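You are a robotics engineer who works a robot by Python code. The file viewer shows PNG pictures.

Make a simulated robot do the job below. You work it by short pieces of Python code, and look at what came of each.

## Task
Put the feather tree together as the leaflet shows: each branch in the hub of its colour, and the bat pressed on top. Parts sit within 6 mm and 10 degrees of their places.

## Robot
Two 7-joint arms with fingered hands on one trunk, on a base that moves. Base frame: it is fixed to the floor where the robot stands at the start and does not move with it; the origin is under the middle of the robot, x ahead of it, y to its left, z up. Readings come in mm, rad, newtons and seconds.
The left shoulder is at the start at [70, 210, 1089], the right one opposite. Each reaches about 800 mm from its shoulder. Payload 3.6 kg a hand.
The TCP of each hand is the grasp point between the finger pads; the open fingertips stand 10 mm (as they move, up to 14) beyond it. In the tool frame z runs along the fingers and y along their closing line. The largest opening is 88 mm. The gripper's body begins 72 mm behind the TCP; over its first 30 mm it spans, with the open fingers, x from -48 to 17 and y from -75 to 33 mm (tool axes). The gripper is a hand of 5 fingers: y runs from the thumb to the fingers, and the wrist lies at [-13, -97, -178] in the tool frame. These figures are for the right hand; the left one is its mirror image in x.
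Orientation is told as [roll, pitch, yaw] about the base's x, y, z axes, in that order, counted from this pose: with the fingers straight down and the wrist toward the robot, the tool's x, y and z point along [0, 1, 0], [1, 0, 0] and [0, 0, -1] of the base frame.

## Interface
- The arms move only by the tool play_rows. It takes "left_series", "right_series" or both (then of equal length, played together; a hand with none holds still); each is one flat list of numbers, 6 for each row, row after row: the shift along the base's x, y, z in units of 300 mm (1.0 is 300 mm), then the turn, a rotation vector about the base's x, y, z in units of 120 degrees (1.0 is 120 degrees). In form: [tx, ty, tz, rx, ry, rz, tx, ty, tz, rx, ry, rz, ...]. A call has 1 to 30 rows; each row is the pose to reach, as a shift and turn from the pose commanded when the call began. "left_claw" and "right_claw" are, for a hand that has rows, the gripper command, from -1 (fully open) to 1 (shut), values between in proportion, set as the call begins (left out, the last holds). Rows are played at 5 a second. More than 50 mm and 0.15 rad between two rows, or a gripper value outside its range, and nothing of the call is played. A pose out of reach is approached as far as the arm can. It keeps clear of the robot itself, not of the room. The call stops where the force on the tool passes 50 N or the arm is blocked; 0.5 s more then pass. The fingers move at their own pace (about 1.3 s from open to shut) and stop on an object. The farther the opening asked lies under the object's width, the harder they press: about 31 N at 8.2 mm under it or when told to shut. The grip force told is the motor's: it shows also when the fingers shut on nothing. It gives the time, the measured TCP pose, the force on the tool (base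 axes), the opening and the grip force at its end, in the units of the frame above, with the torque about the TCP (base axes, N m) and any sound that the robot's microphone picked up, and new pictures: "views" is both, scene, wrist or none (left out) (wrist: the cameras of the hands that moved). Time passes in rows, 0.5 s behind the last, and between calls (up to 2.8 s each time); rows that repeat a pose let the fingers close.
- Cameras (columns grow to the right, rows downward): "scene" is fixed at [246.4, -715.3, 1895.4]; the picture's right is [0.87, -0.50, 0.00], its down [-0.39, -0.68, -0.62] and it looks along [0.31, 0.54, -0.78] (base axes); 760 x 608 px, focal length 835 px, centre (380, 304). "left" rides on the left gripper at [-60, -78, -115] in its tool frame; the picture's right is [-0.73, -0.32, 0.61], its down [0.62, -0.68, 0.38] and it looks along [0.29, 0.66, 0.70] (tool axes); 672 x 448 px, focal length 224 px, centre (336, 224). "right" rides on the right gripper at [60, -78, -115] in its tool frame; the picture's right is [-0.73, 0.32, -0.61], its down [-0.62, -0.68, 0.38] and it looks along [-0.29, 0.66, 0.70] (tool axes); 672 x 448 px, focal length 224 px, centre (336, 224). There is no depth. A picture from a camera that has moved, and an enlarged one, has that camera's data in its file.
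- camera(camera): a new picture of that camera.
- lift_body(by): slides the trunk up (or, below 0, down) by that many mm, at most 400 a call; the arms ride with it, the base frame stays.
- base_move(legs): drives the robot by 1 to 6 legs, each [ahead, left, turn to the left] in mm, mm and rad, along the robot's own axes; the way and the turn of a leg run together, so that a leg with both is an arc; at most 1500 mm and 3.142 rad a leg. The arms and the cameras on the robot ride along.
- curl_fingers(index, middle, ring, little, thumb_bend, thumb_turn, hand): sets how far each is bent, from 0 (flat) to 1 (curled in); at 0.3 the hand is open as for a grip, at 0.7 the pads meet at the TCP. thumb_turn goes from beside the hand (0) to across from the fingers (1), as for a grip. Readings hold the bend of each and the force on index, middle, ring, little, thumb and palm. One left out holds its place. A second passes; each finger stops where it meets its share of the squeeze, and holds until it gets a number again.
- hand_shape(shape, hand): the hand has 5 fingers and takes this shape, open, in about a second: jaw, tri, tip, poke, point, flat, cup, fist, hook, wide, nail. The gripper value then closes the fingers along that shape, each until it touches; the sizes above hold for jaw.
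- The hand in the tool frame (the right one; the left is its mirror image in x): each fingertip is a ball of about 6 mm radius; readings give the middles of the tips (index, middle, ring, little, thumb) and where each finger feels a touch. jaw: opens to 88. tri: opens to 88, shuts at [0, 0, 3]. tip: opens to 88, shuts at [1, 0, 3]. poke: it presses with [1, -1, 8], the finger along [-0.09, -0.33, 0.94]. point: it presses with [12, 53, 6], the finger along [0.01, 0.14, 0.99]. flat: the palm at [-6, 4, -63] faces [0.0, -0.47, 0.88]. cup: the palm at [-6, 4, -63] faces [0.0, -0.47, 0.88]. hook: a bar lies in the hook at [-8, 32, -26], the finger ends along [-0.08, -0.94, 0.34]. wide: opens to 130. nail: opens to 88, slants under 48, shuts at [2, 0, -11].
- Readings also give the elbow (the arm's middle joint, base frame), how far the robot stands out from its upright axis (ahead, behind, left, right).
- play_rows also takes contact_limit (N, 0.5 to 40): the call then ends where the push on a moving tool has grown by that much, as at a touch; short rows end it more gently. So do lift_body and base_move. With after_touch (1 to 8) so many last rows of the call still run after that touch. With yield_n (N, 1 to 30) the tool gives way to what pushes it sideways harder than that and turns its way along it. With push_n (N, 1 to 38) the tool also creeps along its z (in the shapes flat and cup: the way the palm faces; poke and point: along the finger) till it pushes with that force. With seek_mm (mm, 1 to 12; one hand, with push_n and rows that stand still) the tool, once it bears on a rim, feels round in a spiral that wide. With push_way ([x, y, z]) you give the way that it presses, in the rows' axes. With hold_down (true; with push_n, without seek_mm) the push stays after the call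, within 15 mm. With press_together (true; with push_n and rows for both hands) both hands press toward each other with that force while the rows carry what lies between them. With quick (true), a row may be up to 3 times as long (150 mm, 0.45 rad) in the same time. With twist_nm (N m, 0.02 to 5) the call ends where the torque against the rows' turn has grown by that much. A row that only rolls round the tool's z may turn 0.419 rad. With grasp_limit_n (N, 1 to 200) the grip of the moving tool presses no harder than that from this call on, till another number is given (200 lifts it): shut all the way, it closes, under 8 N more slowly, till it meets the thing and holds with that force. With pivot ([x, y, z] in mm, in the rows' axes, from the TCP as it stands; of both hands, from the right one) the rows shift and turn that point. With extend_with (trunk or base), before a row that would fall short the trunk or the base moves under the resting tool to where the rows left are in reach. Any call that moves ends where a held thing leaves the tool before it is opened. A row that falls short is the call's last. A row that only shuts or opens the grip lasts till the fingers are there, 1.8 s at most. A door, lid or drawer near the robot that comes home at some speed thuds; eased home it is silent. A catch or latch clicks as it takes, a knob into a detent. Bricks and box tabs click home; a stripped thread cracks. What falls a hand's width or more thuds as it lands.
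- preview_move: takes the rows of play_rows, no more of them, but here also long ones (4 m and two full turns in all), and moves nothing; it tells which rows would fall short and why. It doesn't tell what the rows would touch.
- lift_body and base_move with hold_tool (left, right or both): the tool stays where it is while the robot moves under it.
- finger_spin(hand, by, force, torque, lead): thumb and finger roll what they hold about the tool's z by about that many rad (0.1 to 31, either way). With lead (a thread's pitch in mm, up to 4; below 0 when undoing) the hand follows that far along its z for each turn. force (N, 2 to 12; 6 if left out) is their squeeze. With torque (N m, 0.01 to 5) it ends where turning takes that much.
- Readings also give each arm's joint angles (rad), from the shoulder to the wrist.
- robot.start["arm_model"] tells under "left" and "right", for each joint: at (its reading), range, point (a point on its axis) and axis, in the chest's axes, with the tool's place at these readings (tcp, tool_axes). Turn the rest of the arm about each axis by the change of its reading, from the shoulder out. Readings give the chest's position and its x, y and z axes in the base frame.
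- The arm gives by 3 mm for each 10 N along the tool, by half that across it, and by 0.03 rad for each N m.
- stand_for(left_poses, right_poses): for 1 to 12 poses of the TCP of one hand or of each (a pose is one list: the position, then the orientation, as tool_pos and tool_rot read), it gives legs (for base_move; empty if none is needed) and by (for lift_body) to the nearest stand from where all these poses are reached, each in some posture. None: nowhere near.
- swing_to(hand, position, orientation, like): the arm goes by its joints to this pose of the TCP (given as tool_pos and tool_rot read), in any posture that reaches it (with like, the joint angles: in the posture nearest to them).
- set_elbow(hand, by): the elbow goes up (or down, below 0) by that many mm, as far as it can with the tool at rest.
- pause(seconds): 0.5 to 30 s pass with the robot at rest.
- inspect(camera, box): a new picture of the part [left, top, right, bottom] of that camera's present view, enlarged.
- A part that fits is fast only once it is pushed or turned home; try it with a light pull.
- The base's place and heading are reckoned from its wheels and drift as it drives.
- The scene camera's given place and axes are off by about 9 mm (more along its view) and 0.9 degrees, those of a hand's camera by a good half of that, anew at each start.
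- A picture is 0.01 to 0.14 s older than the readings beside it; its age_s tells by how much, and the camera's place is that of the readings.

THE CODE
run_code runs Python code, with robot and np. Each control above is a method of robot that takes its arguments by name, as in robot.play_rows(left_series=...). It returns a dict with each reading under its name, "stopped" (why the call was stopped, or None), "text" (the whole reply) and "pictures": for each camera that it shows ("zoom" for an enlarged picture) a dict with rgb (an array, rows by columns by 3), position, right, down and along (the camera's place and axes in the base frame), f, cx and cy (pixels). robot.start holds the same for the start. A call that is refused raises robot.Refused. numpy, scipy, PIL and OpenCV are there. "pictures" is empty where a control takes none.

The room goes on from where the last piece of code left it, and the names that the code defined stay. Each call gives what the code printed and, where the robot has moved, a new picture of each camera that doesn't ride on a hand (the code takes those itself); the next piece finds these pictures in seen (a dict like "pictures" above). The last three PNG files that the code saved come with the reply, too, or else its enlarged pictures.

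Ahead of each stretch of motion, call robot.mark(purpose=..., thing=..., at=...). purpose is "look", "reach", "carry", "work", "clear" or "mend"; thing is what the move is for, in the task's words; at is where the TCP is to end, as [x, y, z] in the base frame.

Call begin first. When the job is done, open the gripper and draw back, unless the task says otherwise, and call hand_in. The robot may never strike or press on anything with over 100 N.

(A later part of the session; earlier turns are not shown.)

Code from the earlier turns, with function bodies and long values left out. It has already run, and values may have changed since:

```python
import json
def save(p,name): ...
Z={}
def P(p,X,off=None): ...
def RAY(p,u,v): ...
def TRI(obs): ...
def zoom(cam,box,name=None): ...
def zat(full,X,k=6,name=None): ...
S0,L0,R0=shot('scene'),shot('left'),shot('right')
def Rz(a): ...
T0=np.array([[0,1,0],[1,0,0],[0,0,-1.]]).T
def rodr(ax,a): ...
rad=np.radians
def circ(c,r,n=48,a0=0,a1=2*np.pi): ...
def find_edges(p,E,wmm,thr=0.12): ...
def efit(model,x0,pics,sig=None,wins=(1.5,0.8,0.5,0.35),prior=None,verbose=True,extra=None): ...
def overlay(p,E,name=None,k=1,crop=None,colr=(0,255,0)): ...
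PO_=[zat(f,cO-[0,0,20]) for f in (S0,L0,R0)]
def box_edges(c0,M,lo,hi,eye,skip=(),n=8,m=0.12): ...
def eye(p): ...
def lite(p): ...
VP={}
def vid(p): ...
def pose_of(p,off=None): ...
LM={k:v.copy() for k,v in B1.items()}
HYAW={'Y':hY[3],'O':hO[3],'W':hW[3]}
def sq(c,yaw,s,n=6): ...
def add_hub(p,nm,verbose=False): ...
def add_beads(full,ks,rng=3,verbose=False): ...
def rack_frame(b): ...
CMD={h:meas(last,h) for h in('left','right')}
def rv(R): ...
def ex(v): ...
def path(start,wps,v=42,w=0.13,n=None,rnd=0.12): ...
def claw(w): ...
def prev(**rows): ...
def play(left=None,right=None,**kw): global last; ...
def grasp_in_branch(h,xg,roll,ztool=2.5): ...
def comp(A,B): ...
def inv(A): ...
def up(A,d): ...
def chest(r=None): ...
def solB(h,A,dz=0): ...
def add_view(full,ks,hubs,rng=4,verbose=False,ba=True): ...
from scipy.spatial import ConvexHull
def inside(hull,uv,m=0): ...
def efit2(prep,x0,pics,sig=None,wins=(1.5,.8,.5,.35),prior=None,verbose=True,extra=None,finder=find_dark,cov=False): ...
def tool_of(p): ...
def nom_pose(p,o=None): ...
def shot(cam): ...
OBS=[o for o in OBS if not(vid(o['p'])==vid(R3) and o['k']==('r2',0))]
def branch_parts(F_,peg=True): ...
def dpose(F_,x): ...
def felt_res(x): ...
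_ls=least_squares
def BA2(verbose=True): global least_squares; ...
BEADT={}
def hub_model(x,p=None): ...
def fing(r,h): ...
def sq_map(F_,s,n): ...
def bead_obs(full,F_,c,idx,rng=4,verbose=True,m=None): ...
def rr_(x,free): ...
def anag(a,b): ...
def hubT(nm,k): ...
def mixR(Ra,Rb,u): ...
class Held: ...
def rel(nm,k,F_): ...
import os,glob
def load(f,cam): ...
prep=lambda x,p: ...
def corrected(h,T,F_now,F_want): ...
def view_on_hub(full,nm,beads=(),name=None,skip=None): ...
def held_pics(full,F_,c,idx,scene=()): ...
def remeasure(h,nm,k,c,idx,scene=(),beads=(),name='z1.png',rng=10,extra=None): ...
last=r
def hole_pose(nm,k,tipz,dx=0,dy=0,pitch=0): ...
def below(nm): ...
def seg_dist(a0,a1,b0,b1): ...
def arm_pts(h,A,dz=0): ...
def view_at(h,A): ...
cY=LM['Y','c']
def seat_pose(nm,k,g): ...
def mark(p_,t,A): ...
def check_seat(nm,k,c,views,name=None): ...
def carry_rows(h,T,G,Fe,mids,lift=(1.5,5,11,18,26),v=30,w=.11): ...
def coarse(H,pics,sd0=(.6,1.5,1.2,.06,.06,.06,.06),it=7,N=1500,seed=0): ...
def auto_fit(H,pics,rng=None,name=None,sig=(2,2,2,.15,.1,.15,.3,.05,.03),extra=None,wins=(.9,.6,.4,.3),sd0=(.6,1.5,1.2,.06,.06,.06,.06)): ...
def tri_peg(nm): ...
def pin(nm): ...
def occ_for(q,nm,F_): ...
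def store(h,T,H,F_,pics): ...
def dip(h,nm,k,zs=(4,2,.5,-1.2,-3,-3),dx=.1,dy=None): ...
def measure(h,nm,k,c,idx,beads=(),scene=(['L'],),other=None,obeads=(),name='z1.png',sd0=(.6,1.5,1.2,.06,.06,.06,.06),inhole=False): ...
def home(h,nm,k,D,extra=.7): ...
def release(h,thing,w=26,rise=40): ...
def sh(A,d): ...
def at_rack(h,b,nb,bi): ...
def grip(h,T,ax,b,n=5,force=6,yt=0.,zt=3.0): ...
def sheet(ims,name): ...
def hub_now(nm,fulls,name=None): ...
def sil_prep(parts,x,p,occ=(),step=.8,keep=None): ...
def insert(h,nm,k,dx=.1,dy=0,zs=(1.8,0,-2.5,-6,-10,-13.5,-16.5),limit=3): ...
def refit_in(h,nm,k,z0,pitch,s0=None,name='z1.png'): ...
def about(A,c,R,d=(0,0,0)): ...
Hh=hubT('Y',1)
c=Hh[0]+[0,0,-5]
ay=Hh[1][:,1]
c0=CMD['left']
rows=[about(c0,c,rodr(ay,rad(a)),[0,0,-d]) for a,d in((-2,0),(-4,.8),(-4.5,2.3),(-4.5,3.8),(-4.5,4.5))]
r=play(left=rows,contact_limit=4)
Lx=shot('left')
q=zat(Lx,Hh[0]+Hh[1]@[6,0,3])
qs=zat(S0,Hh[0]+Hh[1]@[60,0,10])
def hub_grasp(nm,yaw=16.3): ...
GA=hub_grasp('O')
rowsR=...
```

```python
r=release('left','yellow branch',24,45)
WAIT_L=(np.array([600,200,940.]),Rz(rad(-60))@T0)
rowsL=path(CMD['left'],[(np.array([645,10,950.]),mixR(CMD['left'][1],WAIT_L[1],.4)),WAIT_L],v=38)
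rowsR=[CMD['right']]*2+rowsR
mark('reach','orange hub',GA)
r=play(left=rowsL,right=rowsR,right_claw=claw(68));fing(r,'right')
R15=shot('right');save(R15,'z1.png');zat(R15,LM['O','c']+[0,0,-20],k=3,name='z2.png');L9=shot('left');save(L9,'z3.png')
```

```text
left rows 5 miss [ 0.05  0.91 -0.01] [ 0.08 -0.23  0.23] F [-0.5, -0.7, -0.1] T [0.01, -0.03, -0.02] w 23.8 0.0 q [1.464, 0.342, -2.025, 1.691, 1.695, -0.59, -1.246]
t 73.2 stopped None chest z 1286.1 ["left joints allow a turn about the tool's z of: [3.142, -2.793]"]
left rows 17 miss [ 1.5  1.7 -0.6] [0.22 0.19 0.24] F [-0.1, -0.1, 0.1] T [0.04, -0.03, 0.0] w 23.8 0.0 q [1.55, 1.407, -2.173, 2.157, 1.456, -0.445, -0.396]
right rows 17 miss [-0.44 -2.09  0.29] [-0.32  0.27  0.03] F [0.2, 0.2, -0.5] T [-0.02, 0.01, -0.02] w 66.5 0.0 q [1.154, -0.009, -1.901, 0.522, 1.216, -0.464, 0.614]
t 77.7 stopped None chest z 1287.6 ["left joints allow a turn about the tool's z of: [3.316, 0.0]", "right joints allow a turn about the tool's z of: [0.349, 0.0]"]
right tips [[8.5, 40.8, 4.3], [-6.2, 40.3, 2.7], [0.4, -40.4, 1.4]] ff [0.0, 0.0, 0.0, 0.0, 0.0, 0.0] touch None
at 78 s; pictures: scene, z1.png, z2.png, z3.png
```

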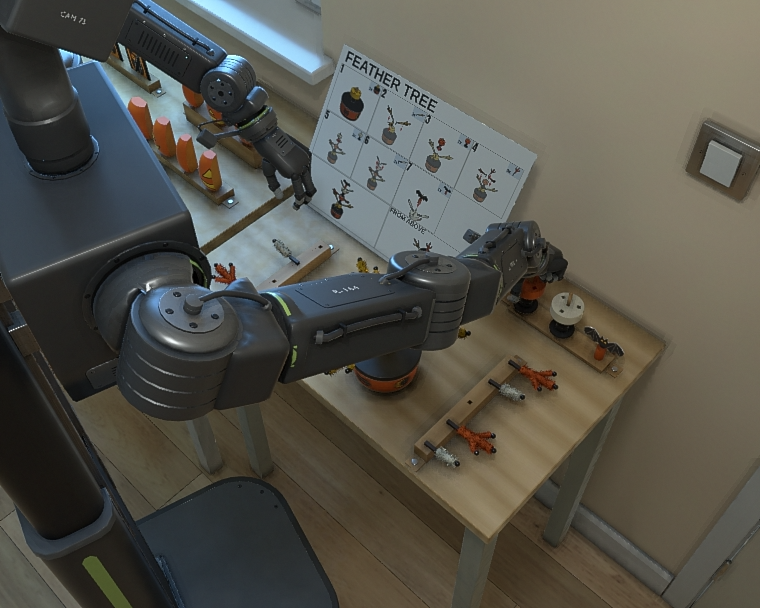

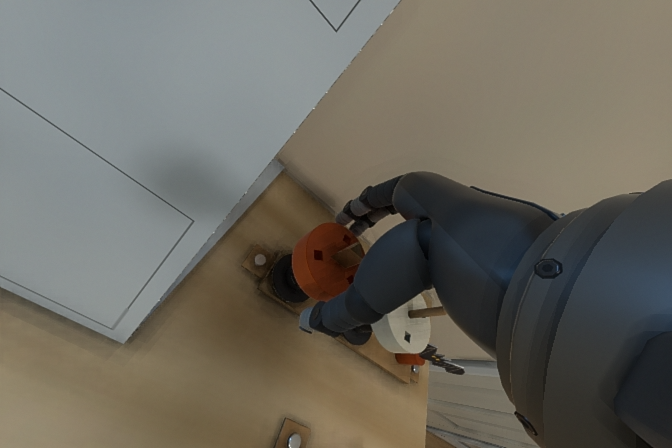

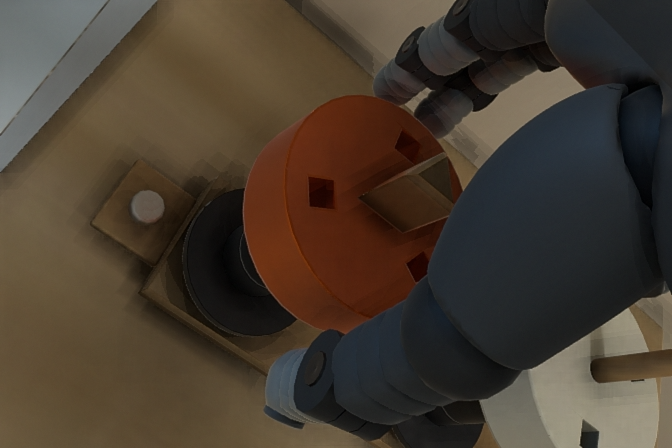

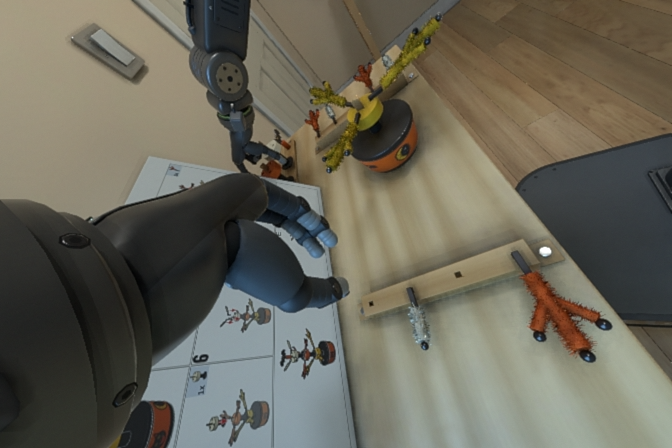

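```python
add_view(L9,[('l1',0),('l1',1),('l1',2),('l3',0),('r1',0)],'',rng=4,verbose=True,ba=False)
add_hub(zat(R15,LM['O','c'],k=4),'O',True);add_hub(zat(R15,LM['W','c'],k=4),'W');BA2()
HD=dict(zb=-18.,zf=-63.3,rf=20.8,zfb=-66.7)
def hub_edges(F_,p,parts=('top','holes','low','flange'),d=None):
    d=d or HD;e=(p['eye0']-F_[0])@F_[1] if 'a0' not in p else None
    if e is not None:p['a0']=np.arctan2(e[1],e[0])
    a=p['a0'];E=[]
    if 'top' in parts:E.append(circ([0,0,0],26.02,72))
    if 'holes' in parts:E+=[sq(Rz(k*2*np.pi/3)@[17.03,0,0],k*2*np.pi/3,6.4) for k in range(3)]
    if 'low' in parts:E.append(circ([0,0,d['zb']],26.02,40,a-1.35,a+1.35))
    if 'flange' in parts:E.append(circ([0,0,d['zf']],d['rf'],40,a-1.9,a+1.9))
    if 'fbot' in parts:E.append(circ([0,0,d['zfb']],d['rf'],30,a-1.3,a+1.3))
    E=np.concatenate(E);return np.stack([F_[0]+E[:,0]@F_[1].T,E[:,1]@F_[1].T],1)
def hubF(nm):return LM[nm,'c'].copy(),Rz(HYAW[nm])
F0=hubF('O');q=zat(R15,LM['O','c']+[0,0,-22],k=3.6);qs=zat(S0,LM['O','c']+[0,0,-22]);pp=[q,PO_[0],PO_[2]]
for q_ in pp:q_['eye0']=eye(q_);q_.pop('a0',None)
m=lambda x,p:hub_edges(F0,p,('top','holes','low','flange','fbot'),dict(zb=x[0],zf=x[1],rf=x[2],zfb=x[3]))
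x=efit(m,[-18,-63.3,20.8,-66.7],pp,wins=(1.2,.7,.4));print(x);sheet([overlay(p,m(x,p),crop=1.15) for p in pp],'z1.png')
T=tool_of(R15);print('hub in tool',comp(inv(T),F0)[0],'tool-cmd',T[0]-CMD['right'][0])
check_seat('Y',1,'y',[(L9,[['bar'],[0,1,2]]),(S0,[[0]])],'z2.png');
```

```text
('l1', 0) 0.4 (array([-11.83, -11.43]), np.float64(4.02), np.float64(0.86))
('l1', 1) 0.4 (array([-12.4, -10.8]), np.float64(4.06), np.float64(0.9))
('l1', 2) 0.4 (array([-9.79, -9.75]), np.float64(4.03), np.float64(0.88))
('l3', 0) 0.4 (array([-5.65, -7.38]), np.float64(3.97), np.float64(0.96))
('r1', 0) 0.2 (array([-2.1 , -0.78]), np.float64(3.9), np.float64(0.58))
pnp 4 (array([-0.68,  0.82, -0.39, -0.  ,  0.  ,  0.  ]), np.float64(0.0648429383283542))
right O 0 (array([364.42, 149.86]), np.float64(0.7916666666666666), array([-0.19,  0.37,  6.4 ]))
right O 1 (array([249.34, 212.76]), np.float64(1.0), array([-0.37,  0.38,  6.35]))
right O 2 (array([377.09, 313.01]), np.float64(0.8333333333333334), array([-0.88,  1.35,  4.64]))
scene [3.   1.34 7.55] [-0.19 -0.25  0.18] +- [0.96 0.68 0.95] [0.03 0.04 0.05]
left [ 5.64  1.05 -6.69] [-0.13  0.14 -0.03] +- [0.43 0.36 0.53] [0.05 0.05 0.05]
right [-0.24  1.81 -6.86] [-0.01 -0.15  0.16] +- [0.36 0.29 0.4 ] [0.05 0.03 0.05]
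ep0 [ 2.66 -0.75] 0.09085144826019965 rms 0.42 n 164 view rms 0.47 landmark shift [-0.13 -0.24  0.29] +- [0.37 0.33 0.47] tips [ 0.2   0.21 -0.04 -0.76 -0.58  0.49  0.09 -1.39]
right 163/254 med 0.07; scene 176/254 med 0.09; right 140/254 med 0.17
[-17.98 -63.07  20.98 -66.65]
hub in tool [ 1.95 -0.39 -6.95] tool-cmd [ 0.7  -1.83 -0.64]
coarse [-0.26 -0.04  0.81] [ 0.14  0.54 -0.65] -0.02 score 0.84
left 31/52 med 0.10; left 34/84 med 0.25; scene 28/28 med 0.04
d [-0.17 -0.66 -0.05] [ 0.85 -0.04  0.23] s 1.0 [0. 0.] +- [0.11 0.2  0.27] [0.2  0.16 0.12] [0. 0. 0.]
origin [ 0.03 -0.66 -0.04] tip [ -0.24  -0.42 -16.24] rot [0.85 0.96 0.23]
at 78 s; pictures: z1.png, z2.png
```

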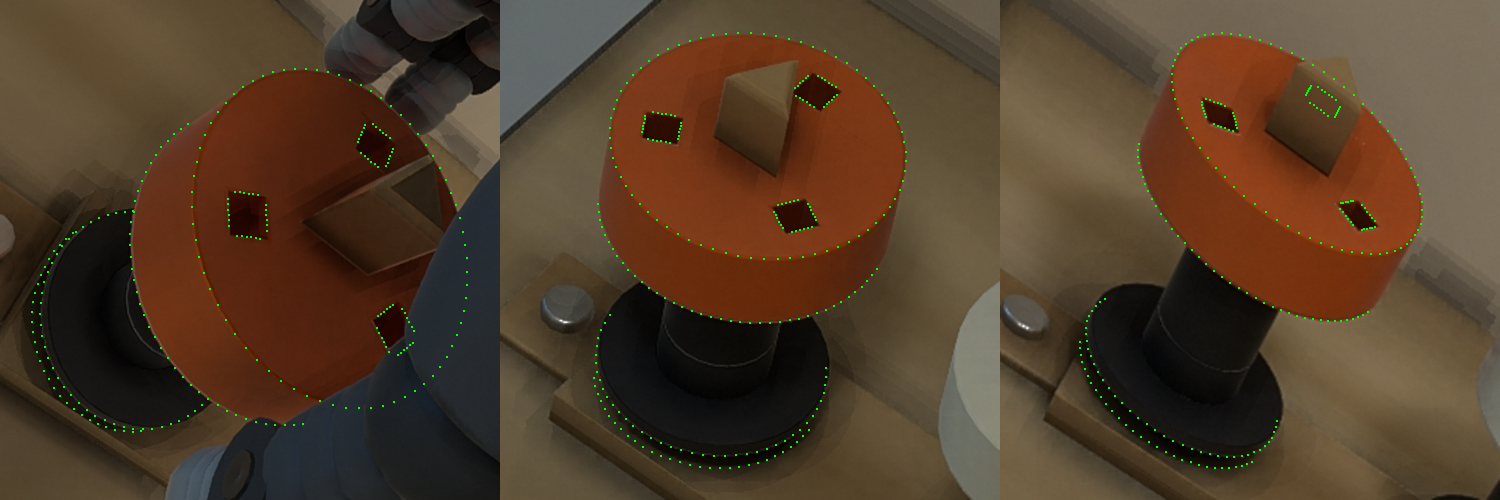

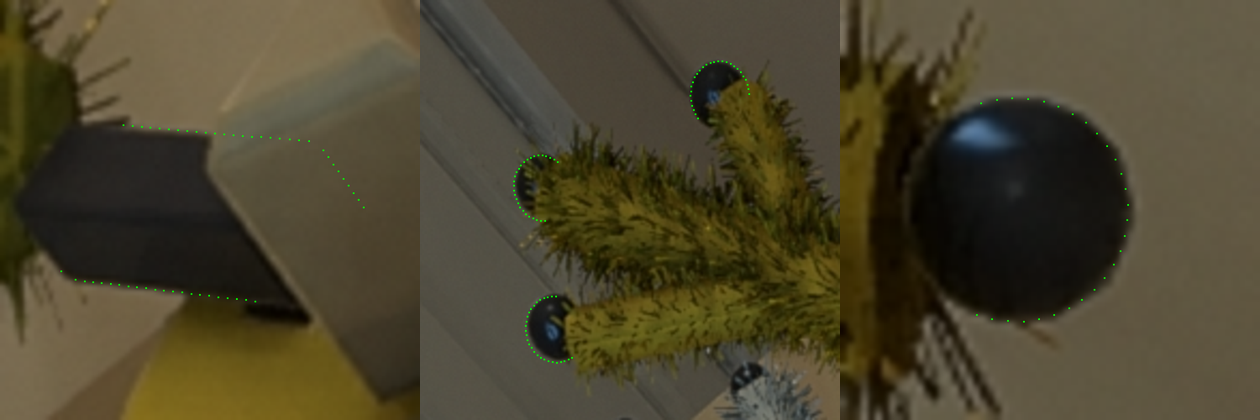

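```python
HD.update(zb=-18,zf=-63.05,rf=21,zfb=-66.7)
A=sh(CMD['right'],T[1]@[1.5,-.3,0])
r=play(right=[A]*6,right_claw=1.0,grasp_limit_n=18);fing(r,'right')
def fit_hub(F0,pics,name=None,sig=(2,2,2,.06,.06,.08),wins=(2,1.2,.7,.4,.3)):
    for q in pics:q['eye0']=eye(q);q.pop('a0',None)
    def prep(x,p):
        E=hub_edges(dpose(F0,x),p,p['use']);ok=np.ones(len(E),bool);uv=P(p,E[:,0])
        for o in p.get('occ',[]):ok&=~inside(ConvexHull(P(p,o)),uv)
        F_=dpose(F0,x);disc=F_[0]+np.r_[circ([0,0,0],27,24)[:,0],circ([0,0,-18],27,24)[:,0]]@F_[1].T
        low=((E[:,0]-F_[0])@F_[1])[:,2]<-30;ok&=~(low&inside(ConvexHull(P(p,disc)),uv))
        return lambda x:hub_edges(dpose(F0,x),p,p['use'])[ok]
    x,sd_=efit2(prep,np.zeros(6),pics,sig=np.array(sig),wins=wins,finder=find_edges,cov=True);print('d',x[:3],np.degrees(x[3:]),'+-',sd_[:3],np.degrees(sd_[3:]))
    if name:sheet([overlay(p,prep(x,p)(x),crop=1.3) for p in pics],name)
    return dpose(F0,x)
def thumb_occ(T,h,r):
    tip=np.array(r[h+'_fingertips'][4]);sg=1 if h=='right' else -1;V=[]
    for c,rr in((tip,8),(tip+[2*sg,-3,-22],10),(np.array([6*sg,-32,-55]),17),(np.array([4*sg,-25,-90]),20)):V+=[c+rr*np.array(d) for d in[(1,0,0),(-1,0,0),(0,1,0),(0,-1,0),(0,0,1),(.7,.7,0),(-.7,.7,0),(.7,-.7,0),(-.7,-.7,0)]]
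    return T[0]+np.array(V)@T[1].T
R16=shot('right');view_on_hub(R16,'W');T=tool_of(R16);F0=hubF('O')
q=zat(R16,F0[0]+[0,0,-22],k=3.6);q['use']=('top','holes','low','flange');q['occ']=[thumb_occ(T,'right',r)]
Fh=fit_hub(F0,[q],'z1.png',sig=(.7,.7,.3,.02,.02,.05));GH=comp(inv(T),Fh);print(GH[0],T[0]-CMD['right'][0])
```

```text
right rows 6 miss [-0.63 -0.04  1.6 ] [-0.32  0.27  0.03] F [0.5, 0.2, 0.0] T [0.02, 0.04, -0.02] w 42.0 18.3 q [1.157, -0.007, -1.904, 0.534, 1.204, -0.468, 0.634]
t 79.5 stopped None chest z 1287.6 ["right joints allow a turn about the tool's z of: [0.524, 0.0]"]
right tips [[8.0, 29.8, 2.9], [-7.0, 29.8, 3.1], [0.4, -27.9, 1.8]] ff [8.0, 9.1, 0.0, 0.0, 17.6, 0.0] touch [[7.4, 26.2, 3.0], [-6.4, 25.9, 3.5], None, None, [-0.4, -24.2, 2.1]]
view [ 0.2  -0.57 -0.14] [ 0.    0.01 -0.01] inl 54 beads 0
right 128/153 med 0.05
d [0.83 0.56 0.11] [-0.21  0.57  0.13] +- [0.1  0.06 0.15] [0.08 0.08 0.17]
[ 0.42  1.05 -6.33] [ 0.24 -1.35  0.11]
at 80 s; pictures: scene, z1.png
```

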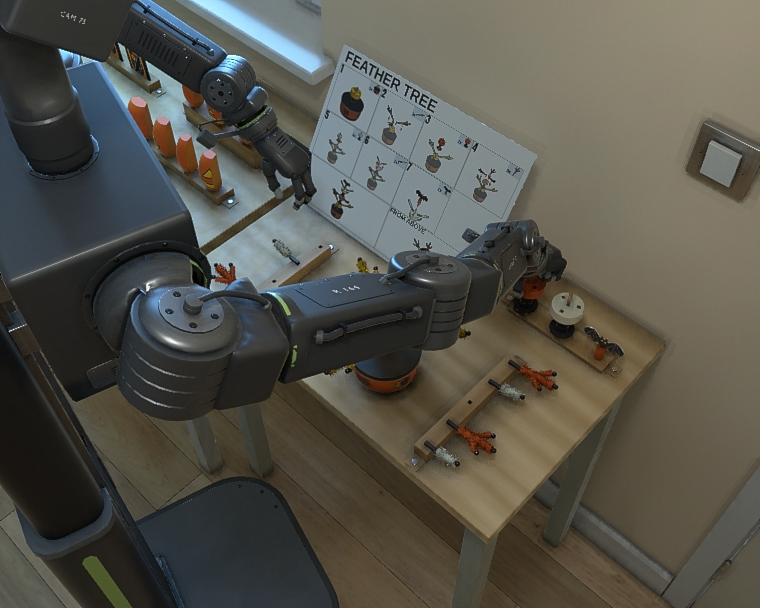

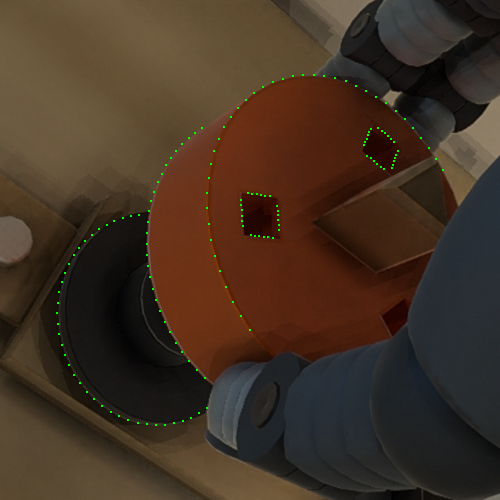

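```python
ZO=66.7+5.85
tgt=comp((LM['Y','c']+[0,0,ZO],Rz(HYAW['Y']-np.pi)),inv(GH));mark('carry','orange hub',tgt)
A=CMD['right'];r=play(right=[up(A,d) for d in(2,6,11,16,21,27)],contact_limit=8);fing(r,'right')
R17=shot('right');T=tool_of(R17);zat(R17,LM['O','c']+[0,0,-40],k=3.6,name='z1.png');zat(S0,LM['O','c']+[0,0,-40],name='z2.png');
```

```text
right rows 6 miss [-0.13 -1.14  1.1 ] [-0.32  0.27  0.03] F [-0.2, 0.1, -1.1] T [0.0, -0.02, -0.01] w 41.5 18.2 q [1.232, 0.073, -1.916, 0.723, 1.112, -0.531, 0.777]
t 81.2 stopped None chest z 1287.6 ["right joints allow a turn about the tool's z of: [0.698, 0.0]"]
right tips [[8.0, 29.8, 2.9], [-7.0, 29.8, 3.1], [0.4, -27.9, 1.8]] ff [8.1, 9.3, 0.1, 0.0, 17.3, 0.1] touch [[6.5, 25.8, 3.3], [-6.1, 25.5, 2.8], None, None, [-0.3, -24.4, 2.0]]
at 81 s; pictures: scene, z1.png, z2.png
```

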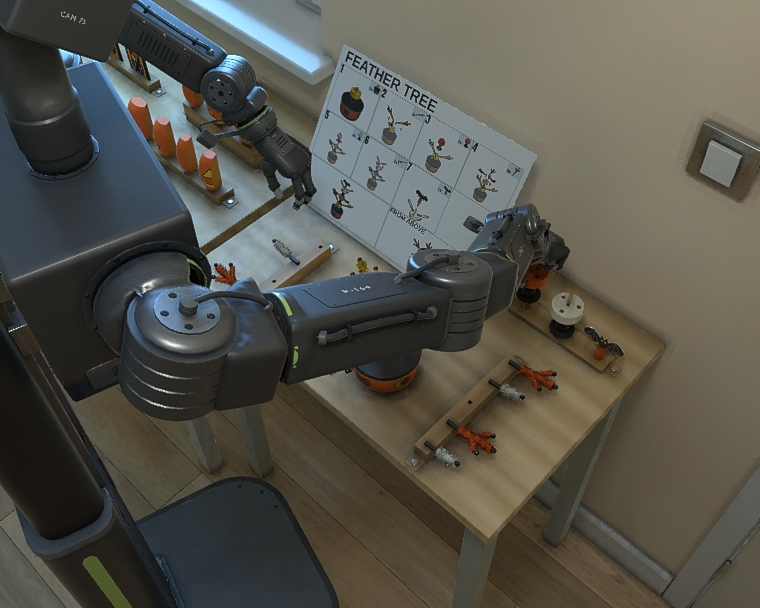

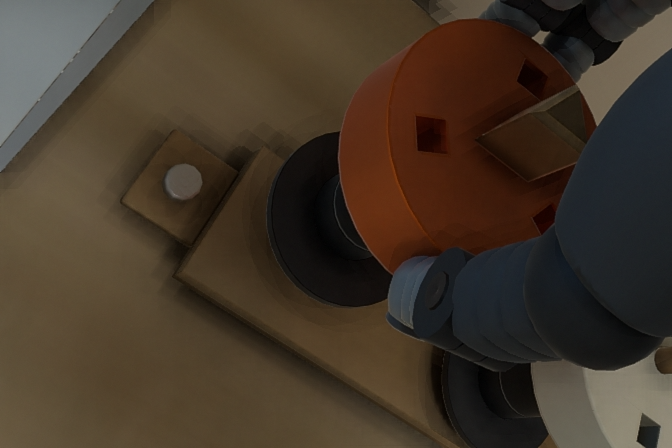

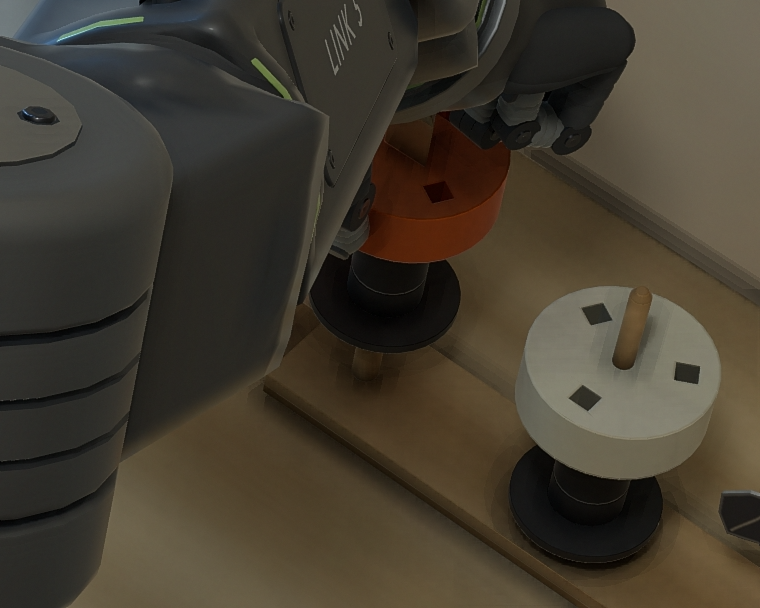

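```python
Fs=comp(T,GH);Re=Rz(HYAW['Y']-np.pi);Gi=inv(GH);cY=LM['Y','c']
wp=[(Fs[0]+[0,0,35],Fs[1]),(np.array([835,-95,975.]),mixR(Fs[1],Re,.4)),(np.array([680,-72,985.]),Re),(cY+[0,0,18.5+66.7+7],Re)]
rows=path(CMD['right'],[comp(w_,Gi) for w_ in wp],v=32);rows+=[rows[-1]];print(len(rows));rp=prev(right=rows);assert 'every row is in reach' in rp['text']
r=play(right=rows);fing(r,'right')
R18=shot('right');L10=shot('left');save(R18,'z1.png');zat(L10,cY+[0,0,45],k=4,name='z2.png');zat(S0,cY+[0,0,40],name='z3.png');
```

```text
14
every row is in reach
right fingertips at the last pose, as now bent (base frame): [[655.0, -43.0, 948.0], [660.0, -57.0, 948.0], [633.0, -81.0, 1006.0], [635.0, -91.0, 1010.0], [603.0, -69.0, 949.0]]
right rows 14 miss [1.29 0.05 0.77] [-0.13  0.18 -0.23] F [-0.7, 0.8, 0.1] T [0.01, -0.01, -0.02] w 41.6 18.1 q [1.386, 0.476, -1.981, 2.19, 0.457, -1.297, 1.693]
t 85.1 stopped None chest z 1288.9 ["right joints allow a turn about the tool's z of: [1.396, -1.047]"]
right tips [[8.0, 29.8, 2.9], [-7.0, 29.8, 3.1], [0.4, -27.9, 1.8]] ff [8.1, 9.3, 0.1, 0.0, 17.1, 0.0] touch [[7.0, 26.5, 3.3], [-6.7, 26.0, 3.3], None, None, [0.5, -23.9, 2.6]]
at 85 s; pictures: scene, z1.png, z2.png, z3.png
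```

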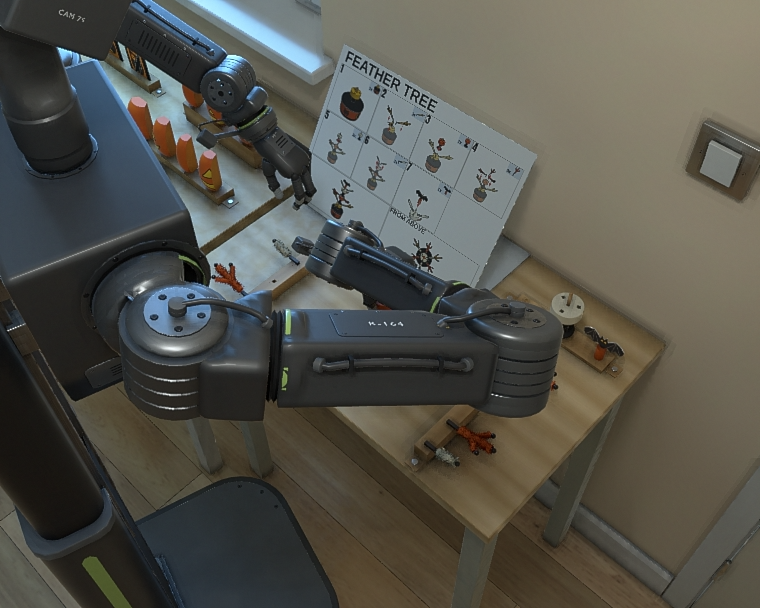

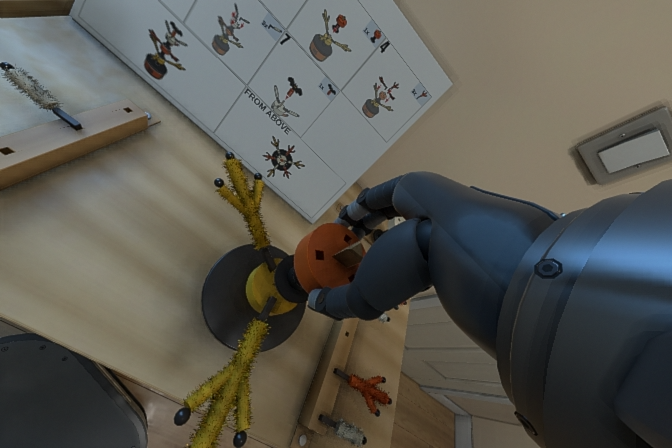

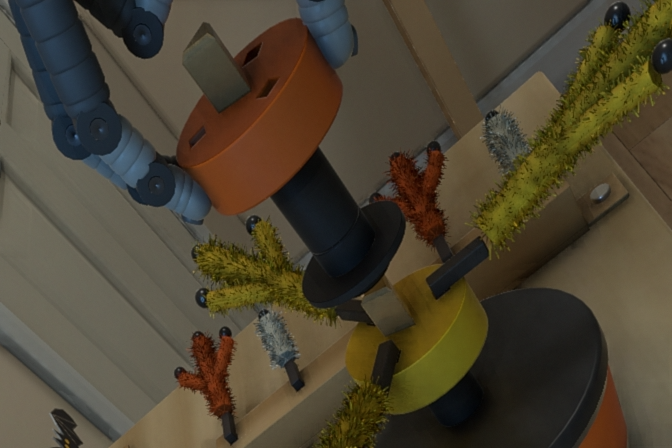

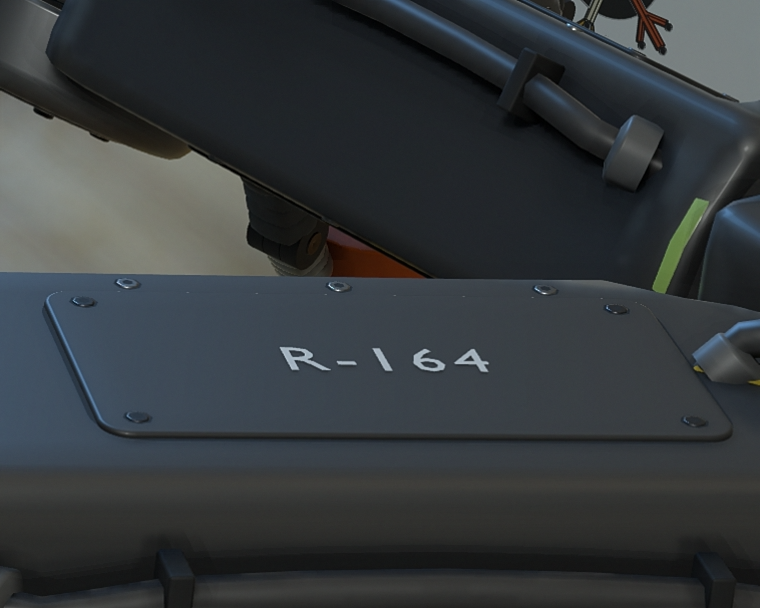

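```python
HUBF={}
def hubF(nm):return HUBF.get(nm) or (LM[nm,'c'].copy(),Rz(HYAW[nm]))
def view_on_hub(full,nm,beads=(),name=None,parts=('top','holes','low'),occ=()):
    Fh_=hubF(nm);ph=zat(full,Fh_[0]-[0,0,5],k=4.5);t0,R0_=nom_pose(full);ph['eye0']=t0;E=hub_edges(Fh_,ph,parts);obs=[]
    for o in occ:E=E[~inside(ConvexHull(P(ph,o)),P(ph,E[:,0]))]
    if beads:
        n0=len(OBS);obs=add_beads(full,beads,4);del OBS[n0:]
    c=Fh_[0];mk=lambda x:(c+ex(x[3:])@(t0-c)+x[:3],ex(x[3:])@R0_);x=np.zeros(6);q=lite(ph)
    for w_ in (2.0,1.0,.5,.35):
        ph['pose']=mk(x);i,f,n,sc=find_edges(ph,E,w_)
        def r(x):
            ps_=mk(x);e=((P({**q,'pose':ps_},E[i,0])-f)*n).sum(1)/sc/.1;fsc=max(1,2.5*w_);e=np.sign(e)*np.sqrt(np.log1p((e/fsc)**2))*fsc*.5
            return np.concatenate([e,(ps_[0]-t0)/.8,x[3:]/.0012]+[(P({**lite(a),'pose':ps_},X)-uv)/.4 for a,X,uv in obs])
        s=_ls(r,x,x_scale='jac');x=s.x
    del ph['pose'];VP[vid(full)]=mk(x);print('view',full['cam'],mk(x)[0]-t0,np.degrees(x[3:]),'inl',int((np.abs(s.fun[:len(i)])<.6).sum()),'of',len(E),'beads',len(obs))
    return overlay(ph,E,crop=1.3)
def hub_hull(F_,z0,z1,r_):return F_[0]+np.r_[circ([0,0,z0],r_,20)[:,0],circ([0,0,z1],r_,20)[:,0]]@F_[1].T
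def measure_hub(base,dyaw,rb,lb):
    Rr=shot('right');Ll=shot('left');F0=comp(tool_of(Rr),GH);oc=[hub_hull(F0,0,-18,27.5),hub_hull(F0,-63,-67,22.5),hub_hull(F0,-18,-63,12)]
    ims=[view_on_hub(Rr,base,rb,occ=oc),view_on_hub(Ll,base,lb,occ=oc)];sheet(ims,'z1.png');T=tool_of(Rr);F0=comp(T,GH)
    q=zat(Rr,F0[0]+[0,0,-22],k=3.6);q['use']=('top','holes','low','flange');q['occ']=[thumb_occ(T,'right',last)]
    q2=zat(Ll,F0[0]+[0,0,-32],k=4.5);q2['use']=('top','holes','low','flange','fbot')
    Fh=fit_hub(F0,[q,q2],'z2.png');D=comp(inv(comp(hubF(base),(np.zeros(3),Rz(dyaw)))),Fh);print('top',D[0],'socket',D[0]+D[1]@[0,0,-66.7],'rot',np.degrees(rv(D[1])),'in hand',comp(inv(T),Fh)[0],'tool-cmd',T[0]-CMD['right'][0]);return T,Fh,D
T,Fh,D=measure_hub('Y',np.pi,[('r2',0),('r2',1),('r2',2),('l3',0)],[('l1',0),('l1',1),('l1',2),('l3',0)])
```

```text
view right [-0.09  0.17  0.38] [-0.    0.    0.04] inl 75 of 121 beads 3
view left [-0.41  0.27 -0.28] [0.01 0.02 0.02] inl 84 of 184 beads 4
right 125/152 med 0.09; left 142/254 med 0.15
d [ 0.03  0.18 -0.17] [-0.46 -0.26  0.46] +- [0.03 0.04 0.03] [0.06 0.06 0.16]
top [ 1.   -1.57 92.52] socket [ 1.12 -2.18 25.82] rot [-0.52 -0.11  0.25] in hand [ 0.6   1.08 -6.16] tool-cmd [ 1.45 -1.36  0.49]
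at 85 s; pictures: z1.png, z2.png
```

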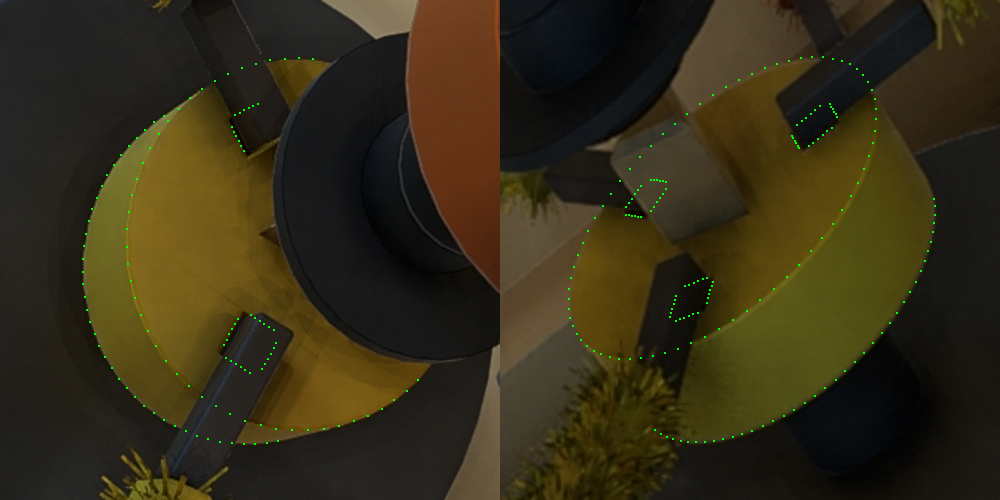

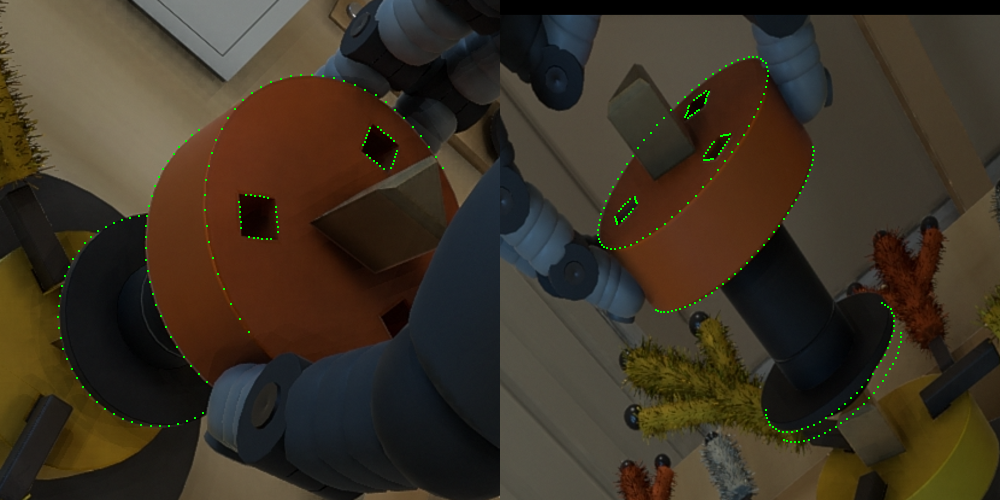

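```python
def hub_target(base,dyaw,z):return comp(hubF(base),(np.array([0,0,z]),Rz(dyaw)))
W_=[corrected('right',T,Fh,hub_target('Y',np.pi,z)) for z in(91,89.5,87.5,85,81,77,73,70,67.5,66)]
r=play(right=W_,contact_limit=5);fing(r,'right')
HD.update(zf=-63.05)
def measure_hub(base,dyaw,rb,lb):
    Rr=shot('right');Ll=shot('left');F0=comp(tool_of(Rr),GH);oc=[hub_hull(F0,0,-18,27.5),hub_hull(F0,-60,-64,22.5),hub_hull(F0,-18,-69,12)]
    ims=[view_on_hub(Rr,base,rb,occ=oc),view_on_hub(Ll,base,lb,occ=oc)];sheet(ims,'z1.png');T=tool_of(Rr);F0=comp(T,GH)
    q=zat(Rr,F0[0]+[0,0,-22],k=3.6);q['use']=('top','holes','low','flange');q['occ']=[thumb_occ(T,'right',last)]
    q2=zat(Ll,F0[0]+[0,0,-32],k=4.5);q2['use']=('top','holes','low','flange')
    Fh=fit_hub(F0,[q,q2],'z2.png');D=comp(inv(comp(hubF(base),(np.zeros(3),Rz(dyaw)))),Fh);print('top',D[0],'socket',D[0]+D[1]@[0,0,-69],'rot',np.degrees(rv(D[1])),'in hand',comp(inv(T),Fh)[0],'tool-cmd',T[0]-CMD['right'][0]);return T,Fh,D
T,Fh,D=measure_hub('Y',np.pi,[('r2',0),('r2',1),('r2',2),('l3',0)],[('l1',0),('l1',1),('l1',2),('l3',0)])
```

```text
right rows 10 miss [ 1.67 -1.58  4.29] [-0.09  0.2   0.03] F [-1.0, -0.1, 0.3] T [-0.01, 0.04, -0.03] w 41.6 18.1 q [1.328, 0.469, -1.995, 2.143, 0.4, -1.269, 1.698]
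t 87.7 stopped stopped in row 10 (right hand): the force on the tool changed by as much as was asked; the commanded pose now lies on the row's line, as far along as the tool got chest z 1288.8 ["right joints allow a turn about the tool's z of: [0.175, -1.222]", "stopped in row 10 (right hand): the force on the tool changed by as much as was asked; the commanded pose now lies on the row's line, as far along as the tool got"]
right tips [[7.6, 28.5, 3.2], [-7.0, 29.8, 3.1], [0.4, -27.9, 1.8]] ff [9.5, 9.8, 0.0, 0.0, 18.0, 0.0] touch [[5.6, 26.7, 2.9], [-6.7, 25.6, 3.1], None, None, [0.1, -25.1, 1.9]]
view right [0.17 0.06 0.59] [-0.    0.01 -0.03] inl 64 of 91 beads 3
view left [-0.36  0.27 -0.27] [0.01 0.03 0.01] inl 67 of 112 beads 4
right 113/152 med 0.07; left 139/224 med 0.13
d [-0.03 -0.09 -0.28] [-0.2   0.16 -0.86] +- [0.03 0.04 0.03] [0.06 0.07 0.16]
top [ 0.52 -0.22 69.99] socket [-0.06  0.07  0.99] rot [ 0.23  0.48 -1.08] in hand [ 0.34  1.02 -6.05] tool-cmd [0.32 0.44 0.31]
at 88 s; pictures: scene, z1.png, z2.png
```

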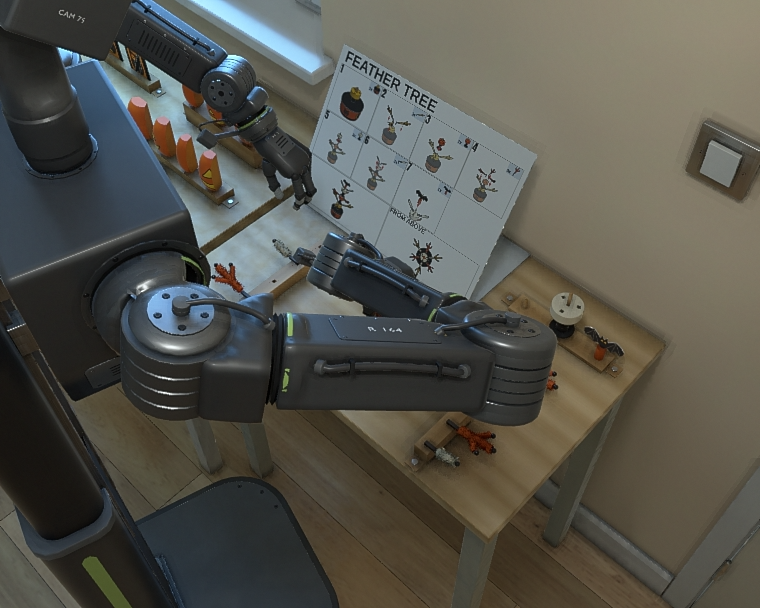

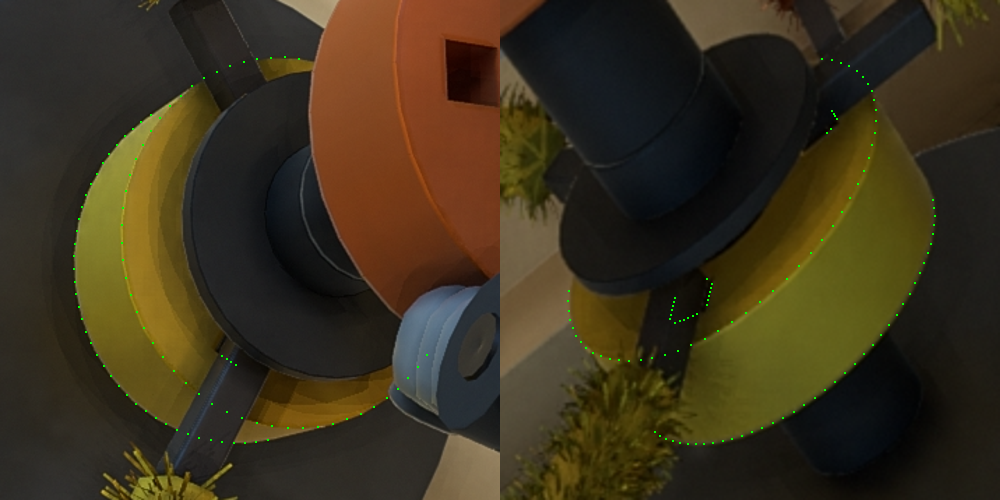

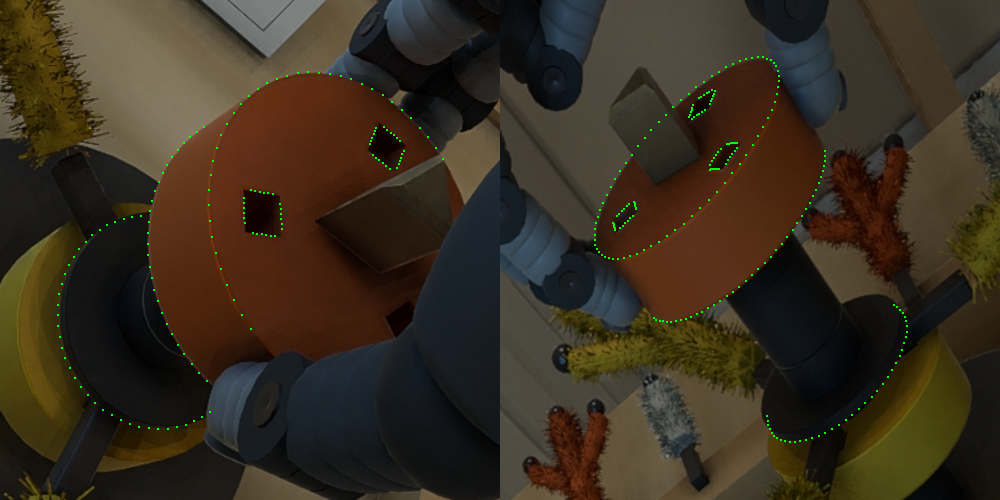

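```python
O0=LM['O','c'].copy();PIN_O=O0.copy()
qa=zat(S0,O0+[0,0,-62],name='z1.png');qb=zat(R17,O0+[0,0,-40],k=3.6) if False else None
fs=sorted(glob.glob('/workdir/runs/start0/pics/*zoom.png'),key=lambda f:int(os.path.basename(f).split('_')[0]))
cand=[f for f in fs if np.allclose(json.load(open(f[:-4]+'.json'))['position'],R17['position'],atol=.06)];qb=load(cand[0],'right')
# the stand's near left top corner in the right camera (after lifting) and in the first scene picture
X,e=TRI([(qb,175,275),(Z['hubs'],116,246)]);print(X,e,O0[2]-X[2])
X,e=TRI([(PO_[0],*P(PO_[0],X)),(qb,175,275)]);overlay(qb,X[None],'z2.png');overlay(Z['hubs'],np.array([X,O0+[0,0,-70]]),'z3.png');
```

```text
[872.35 -59.02 765.67] [0.7, 0.7] 71.65254171737672
at 88 s; pictures: z1.png, z2.png, z3.png
```

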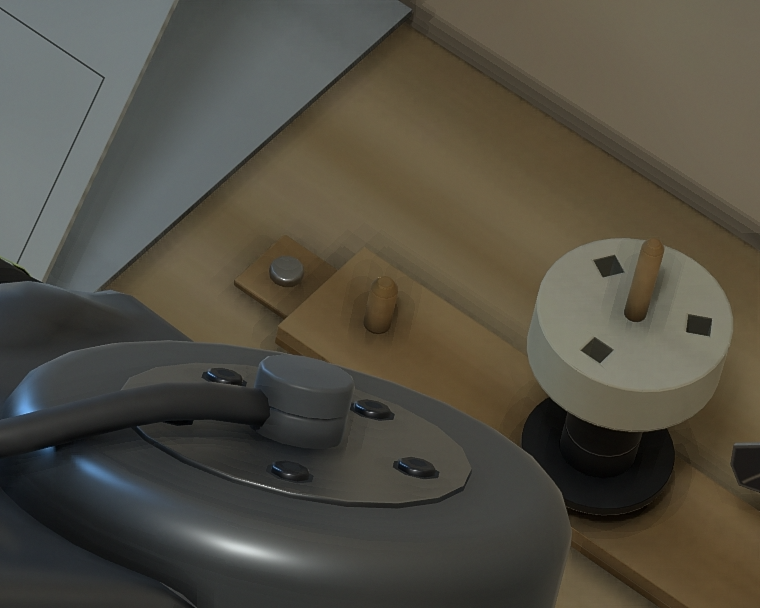

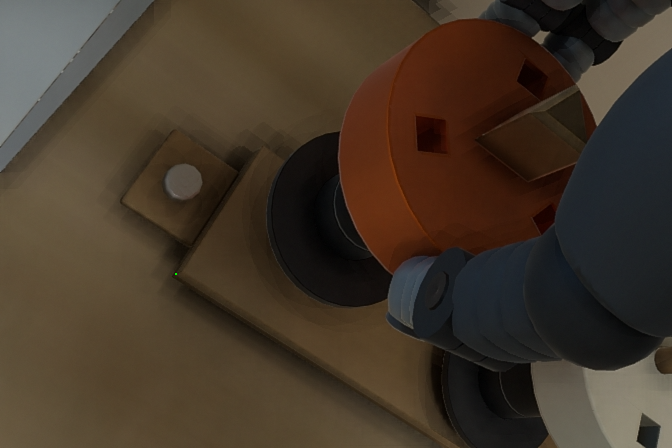

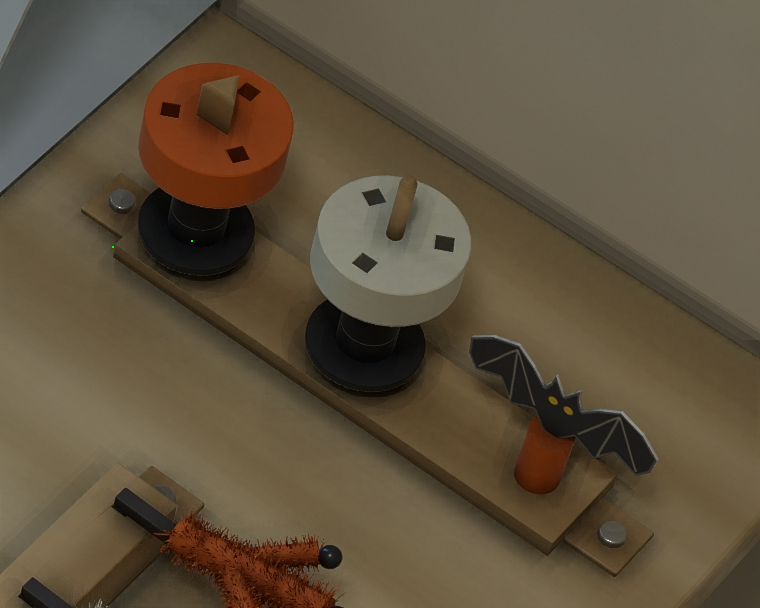

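```python
o,d=RAY(qa,377,323);t=((O0-o)[:2]@d[:2])/(d[:2]@d[:2]);print('hub top over stand',O0[2]-(o+d*t)[2])
def set_hub(nm,F_):
    LM[nm,'c']=F_[0].copy();HYAW[nm]=np.arctan2(F_[1][1,0],F_[1][0,0])%(2*np.pi);HUBF[nm]=F_
    for k in range(3):LM[nm,k]=F_[0]+F_[1]@Rz(k*2*np.pi/3)@[17.03,0,0]
def hubT(nm,k):return LM[nm,k].copy(),hubF(nm)[1]@Rz(k*2*np.pi/3)
set_hub('O',Fh);CMD['right']=(T[0]-[.9,-1.2,.5],CMD['right'][1])
gR=grasp_in_branch('right',31.5,15,ztool=3.0);GA=comp(rack_frame('r2'),gR)
for k in range(3):print(k,np.degrees(HYAW['O']+k*2*np.pi/3)%360)
print(solB('right',GA)[0],solB('right',seat_pose('O',2,gR))[0],solB('right',up(seat_pose('O',2,gR),25))[0])
r=release('right','orange hub',66,42)
R19=shot('right');L11=shot('left');LB=[('l1',0),('l1',1),('l1',2),('l3',0)]
def settle_hub(nm,base,views,name='z2.png'):
    F0=hubF(nm);oc=[hub_hull(F0,0,-18,27.5),hub_hull(F0,-60,-64,22.5),hub_hull(F0,-18,-69,12)];pp=[]
    for f_,b in views:
        if f_['cam']!='scene':view_on_hub(f_,base,b,occ=oc)
        q=zat(f_,F0[0]+[0,0,-22],k=6 if f_['cam']=='scene' else 4.5);q['use']=('top','holes','low','flange');pp.append(q)
    F_=fit_hub(F0,pp,name,sig=(1,1,.5,.02,.02,.04));set_hub(nm,F_);D=comp(inv(comp(hubF(base),(np.zeros(3),Rz(np.pi)))),F_);print(nm,'on',base,D[0],np.degrees(rv(D[1])))
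settle_hub('O','Y',[(R19,[('r2',0),('r2',1),('r2',2),('l3',0)]),(L11,LB)])
```

```text
hub top over stand 69.84182088812258
0 17.471571297576432
1 137.47157129757642
2 257.4715712975764
0.43686593071860047 0.22035070443808324 0.23301998467761864
right rows 5 miss [-0.62 -1.44  0.29] [0. 0. 0.] F [0.1, -0.5, -0.8] T [-0.01, 0.02, -0.01] w 66.6 0.2 q [1.44, 0.482, -1.963, 2.229, 0.517, -1.307, 1.698]
t 90.3 stopped None chest z 1287.7 ["right joints allow a turn about the tool's z of: [1.571, -1.047]"]
view right [ 0.38 -0.2  -0.47] [-0.04 -0.03 -0.  ] inl 61 of 83 beads 4
view left [-0.34  0.25 -0.25] [0.01 0.03 0.01] inl 68 of 116 beads 4
right 182/217 med 0.06; left 139/224 med 0.14
d [-0.42  0.12 -0.12] [-0.11 -0.4   0.56] +- [0.03 0.03 0.03] [0.06 0.06 0.13]
O on Y [ 0.1  -0.08 69.88] [ 0.12  0.08 -0.52]
at 90 s; pictures: scene, z2.png
```

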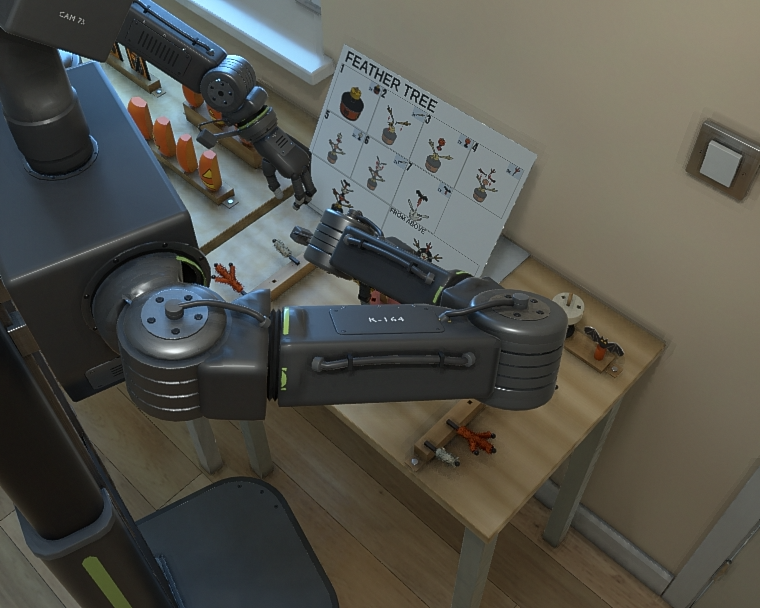

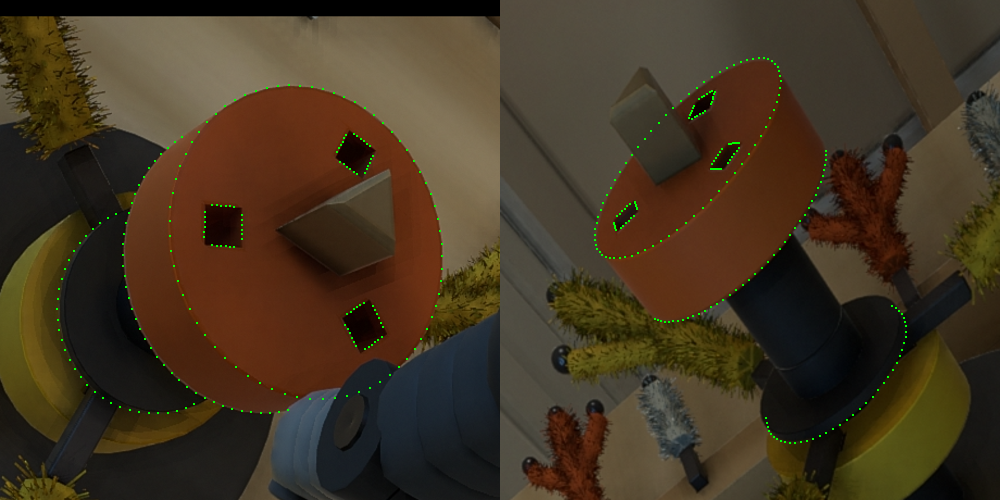

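```python
ims=[]
for h,f_ in(('right',R19),('left',L11)):
    t,R=pose_of(f_);q=zat(S0,t+R@[0,0,-15]);E=box_edges(t,R,[-15,-15,-28],[15,15,0],eye(q),m=0);ims.append(overlay(q,np.r_[E[:,0],t[None]],crop=2.6))
sheet(ims,'z1.png')
t,R=pose_of(R19);print(P(L11,t));zoom('scene',[270,190,400,300],'z2.png');
```

```text
[ 291.06 -307.06]
at 90 s; pictures: z1.png, z2.png
```

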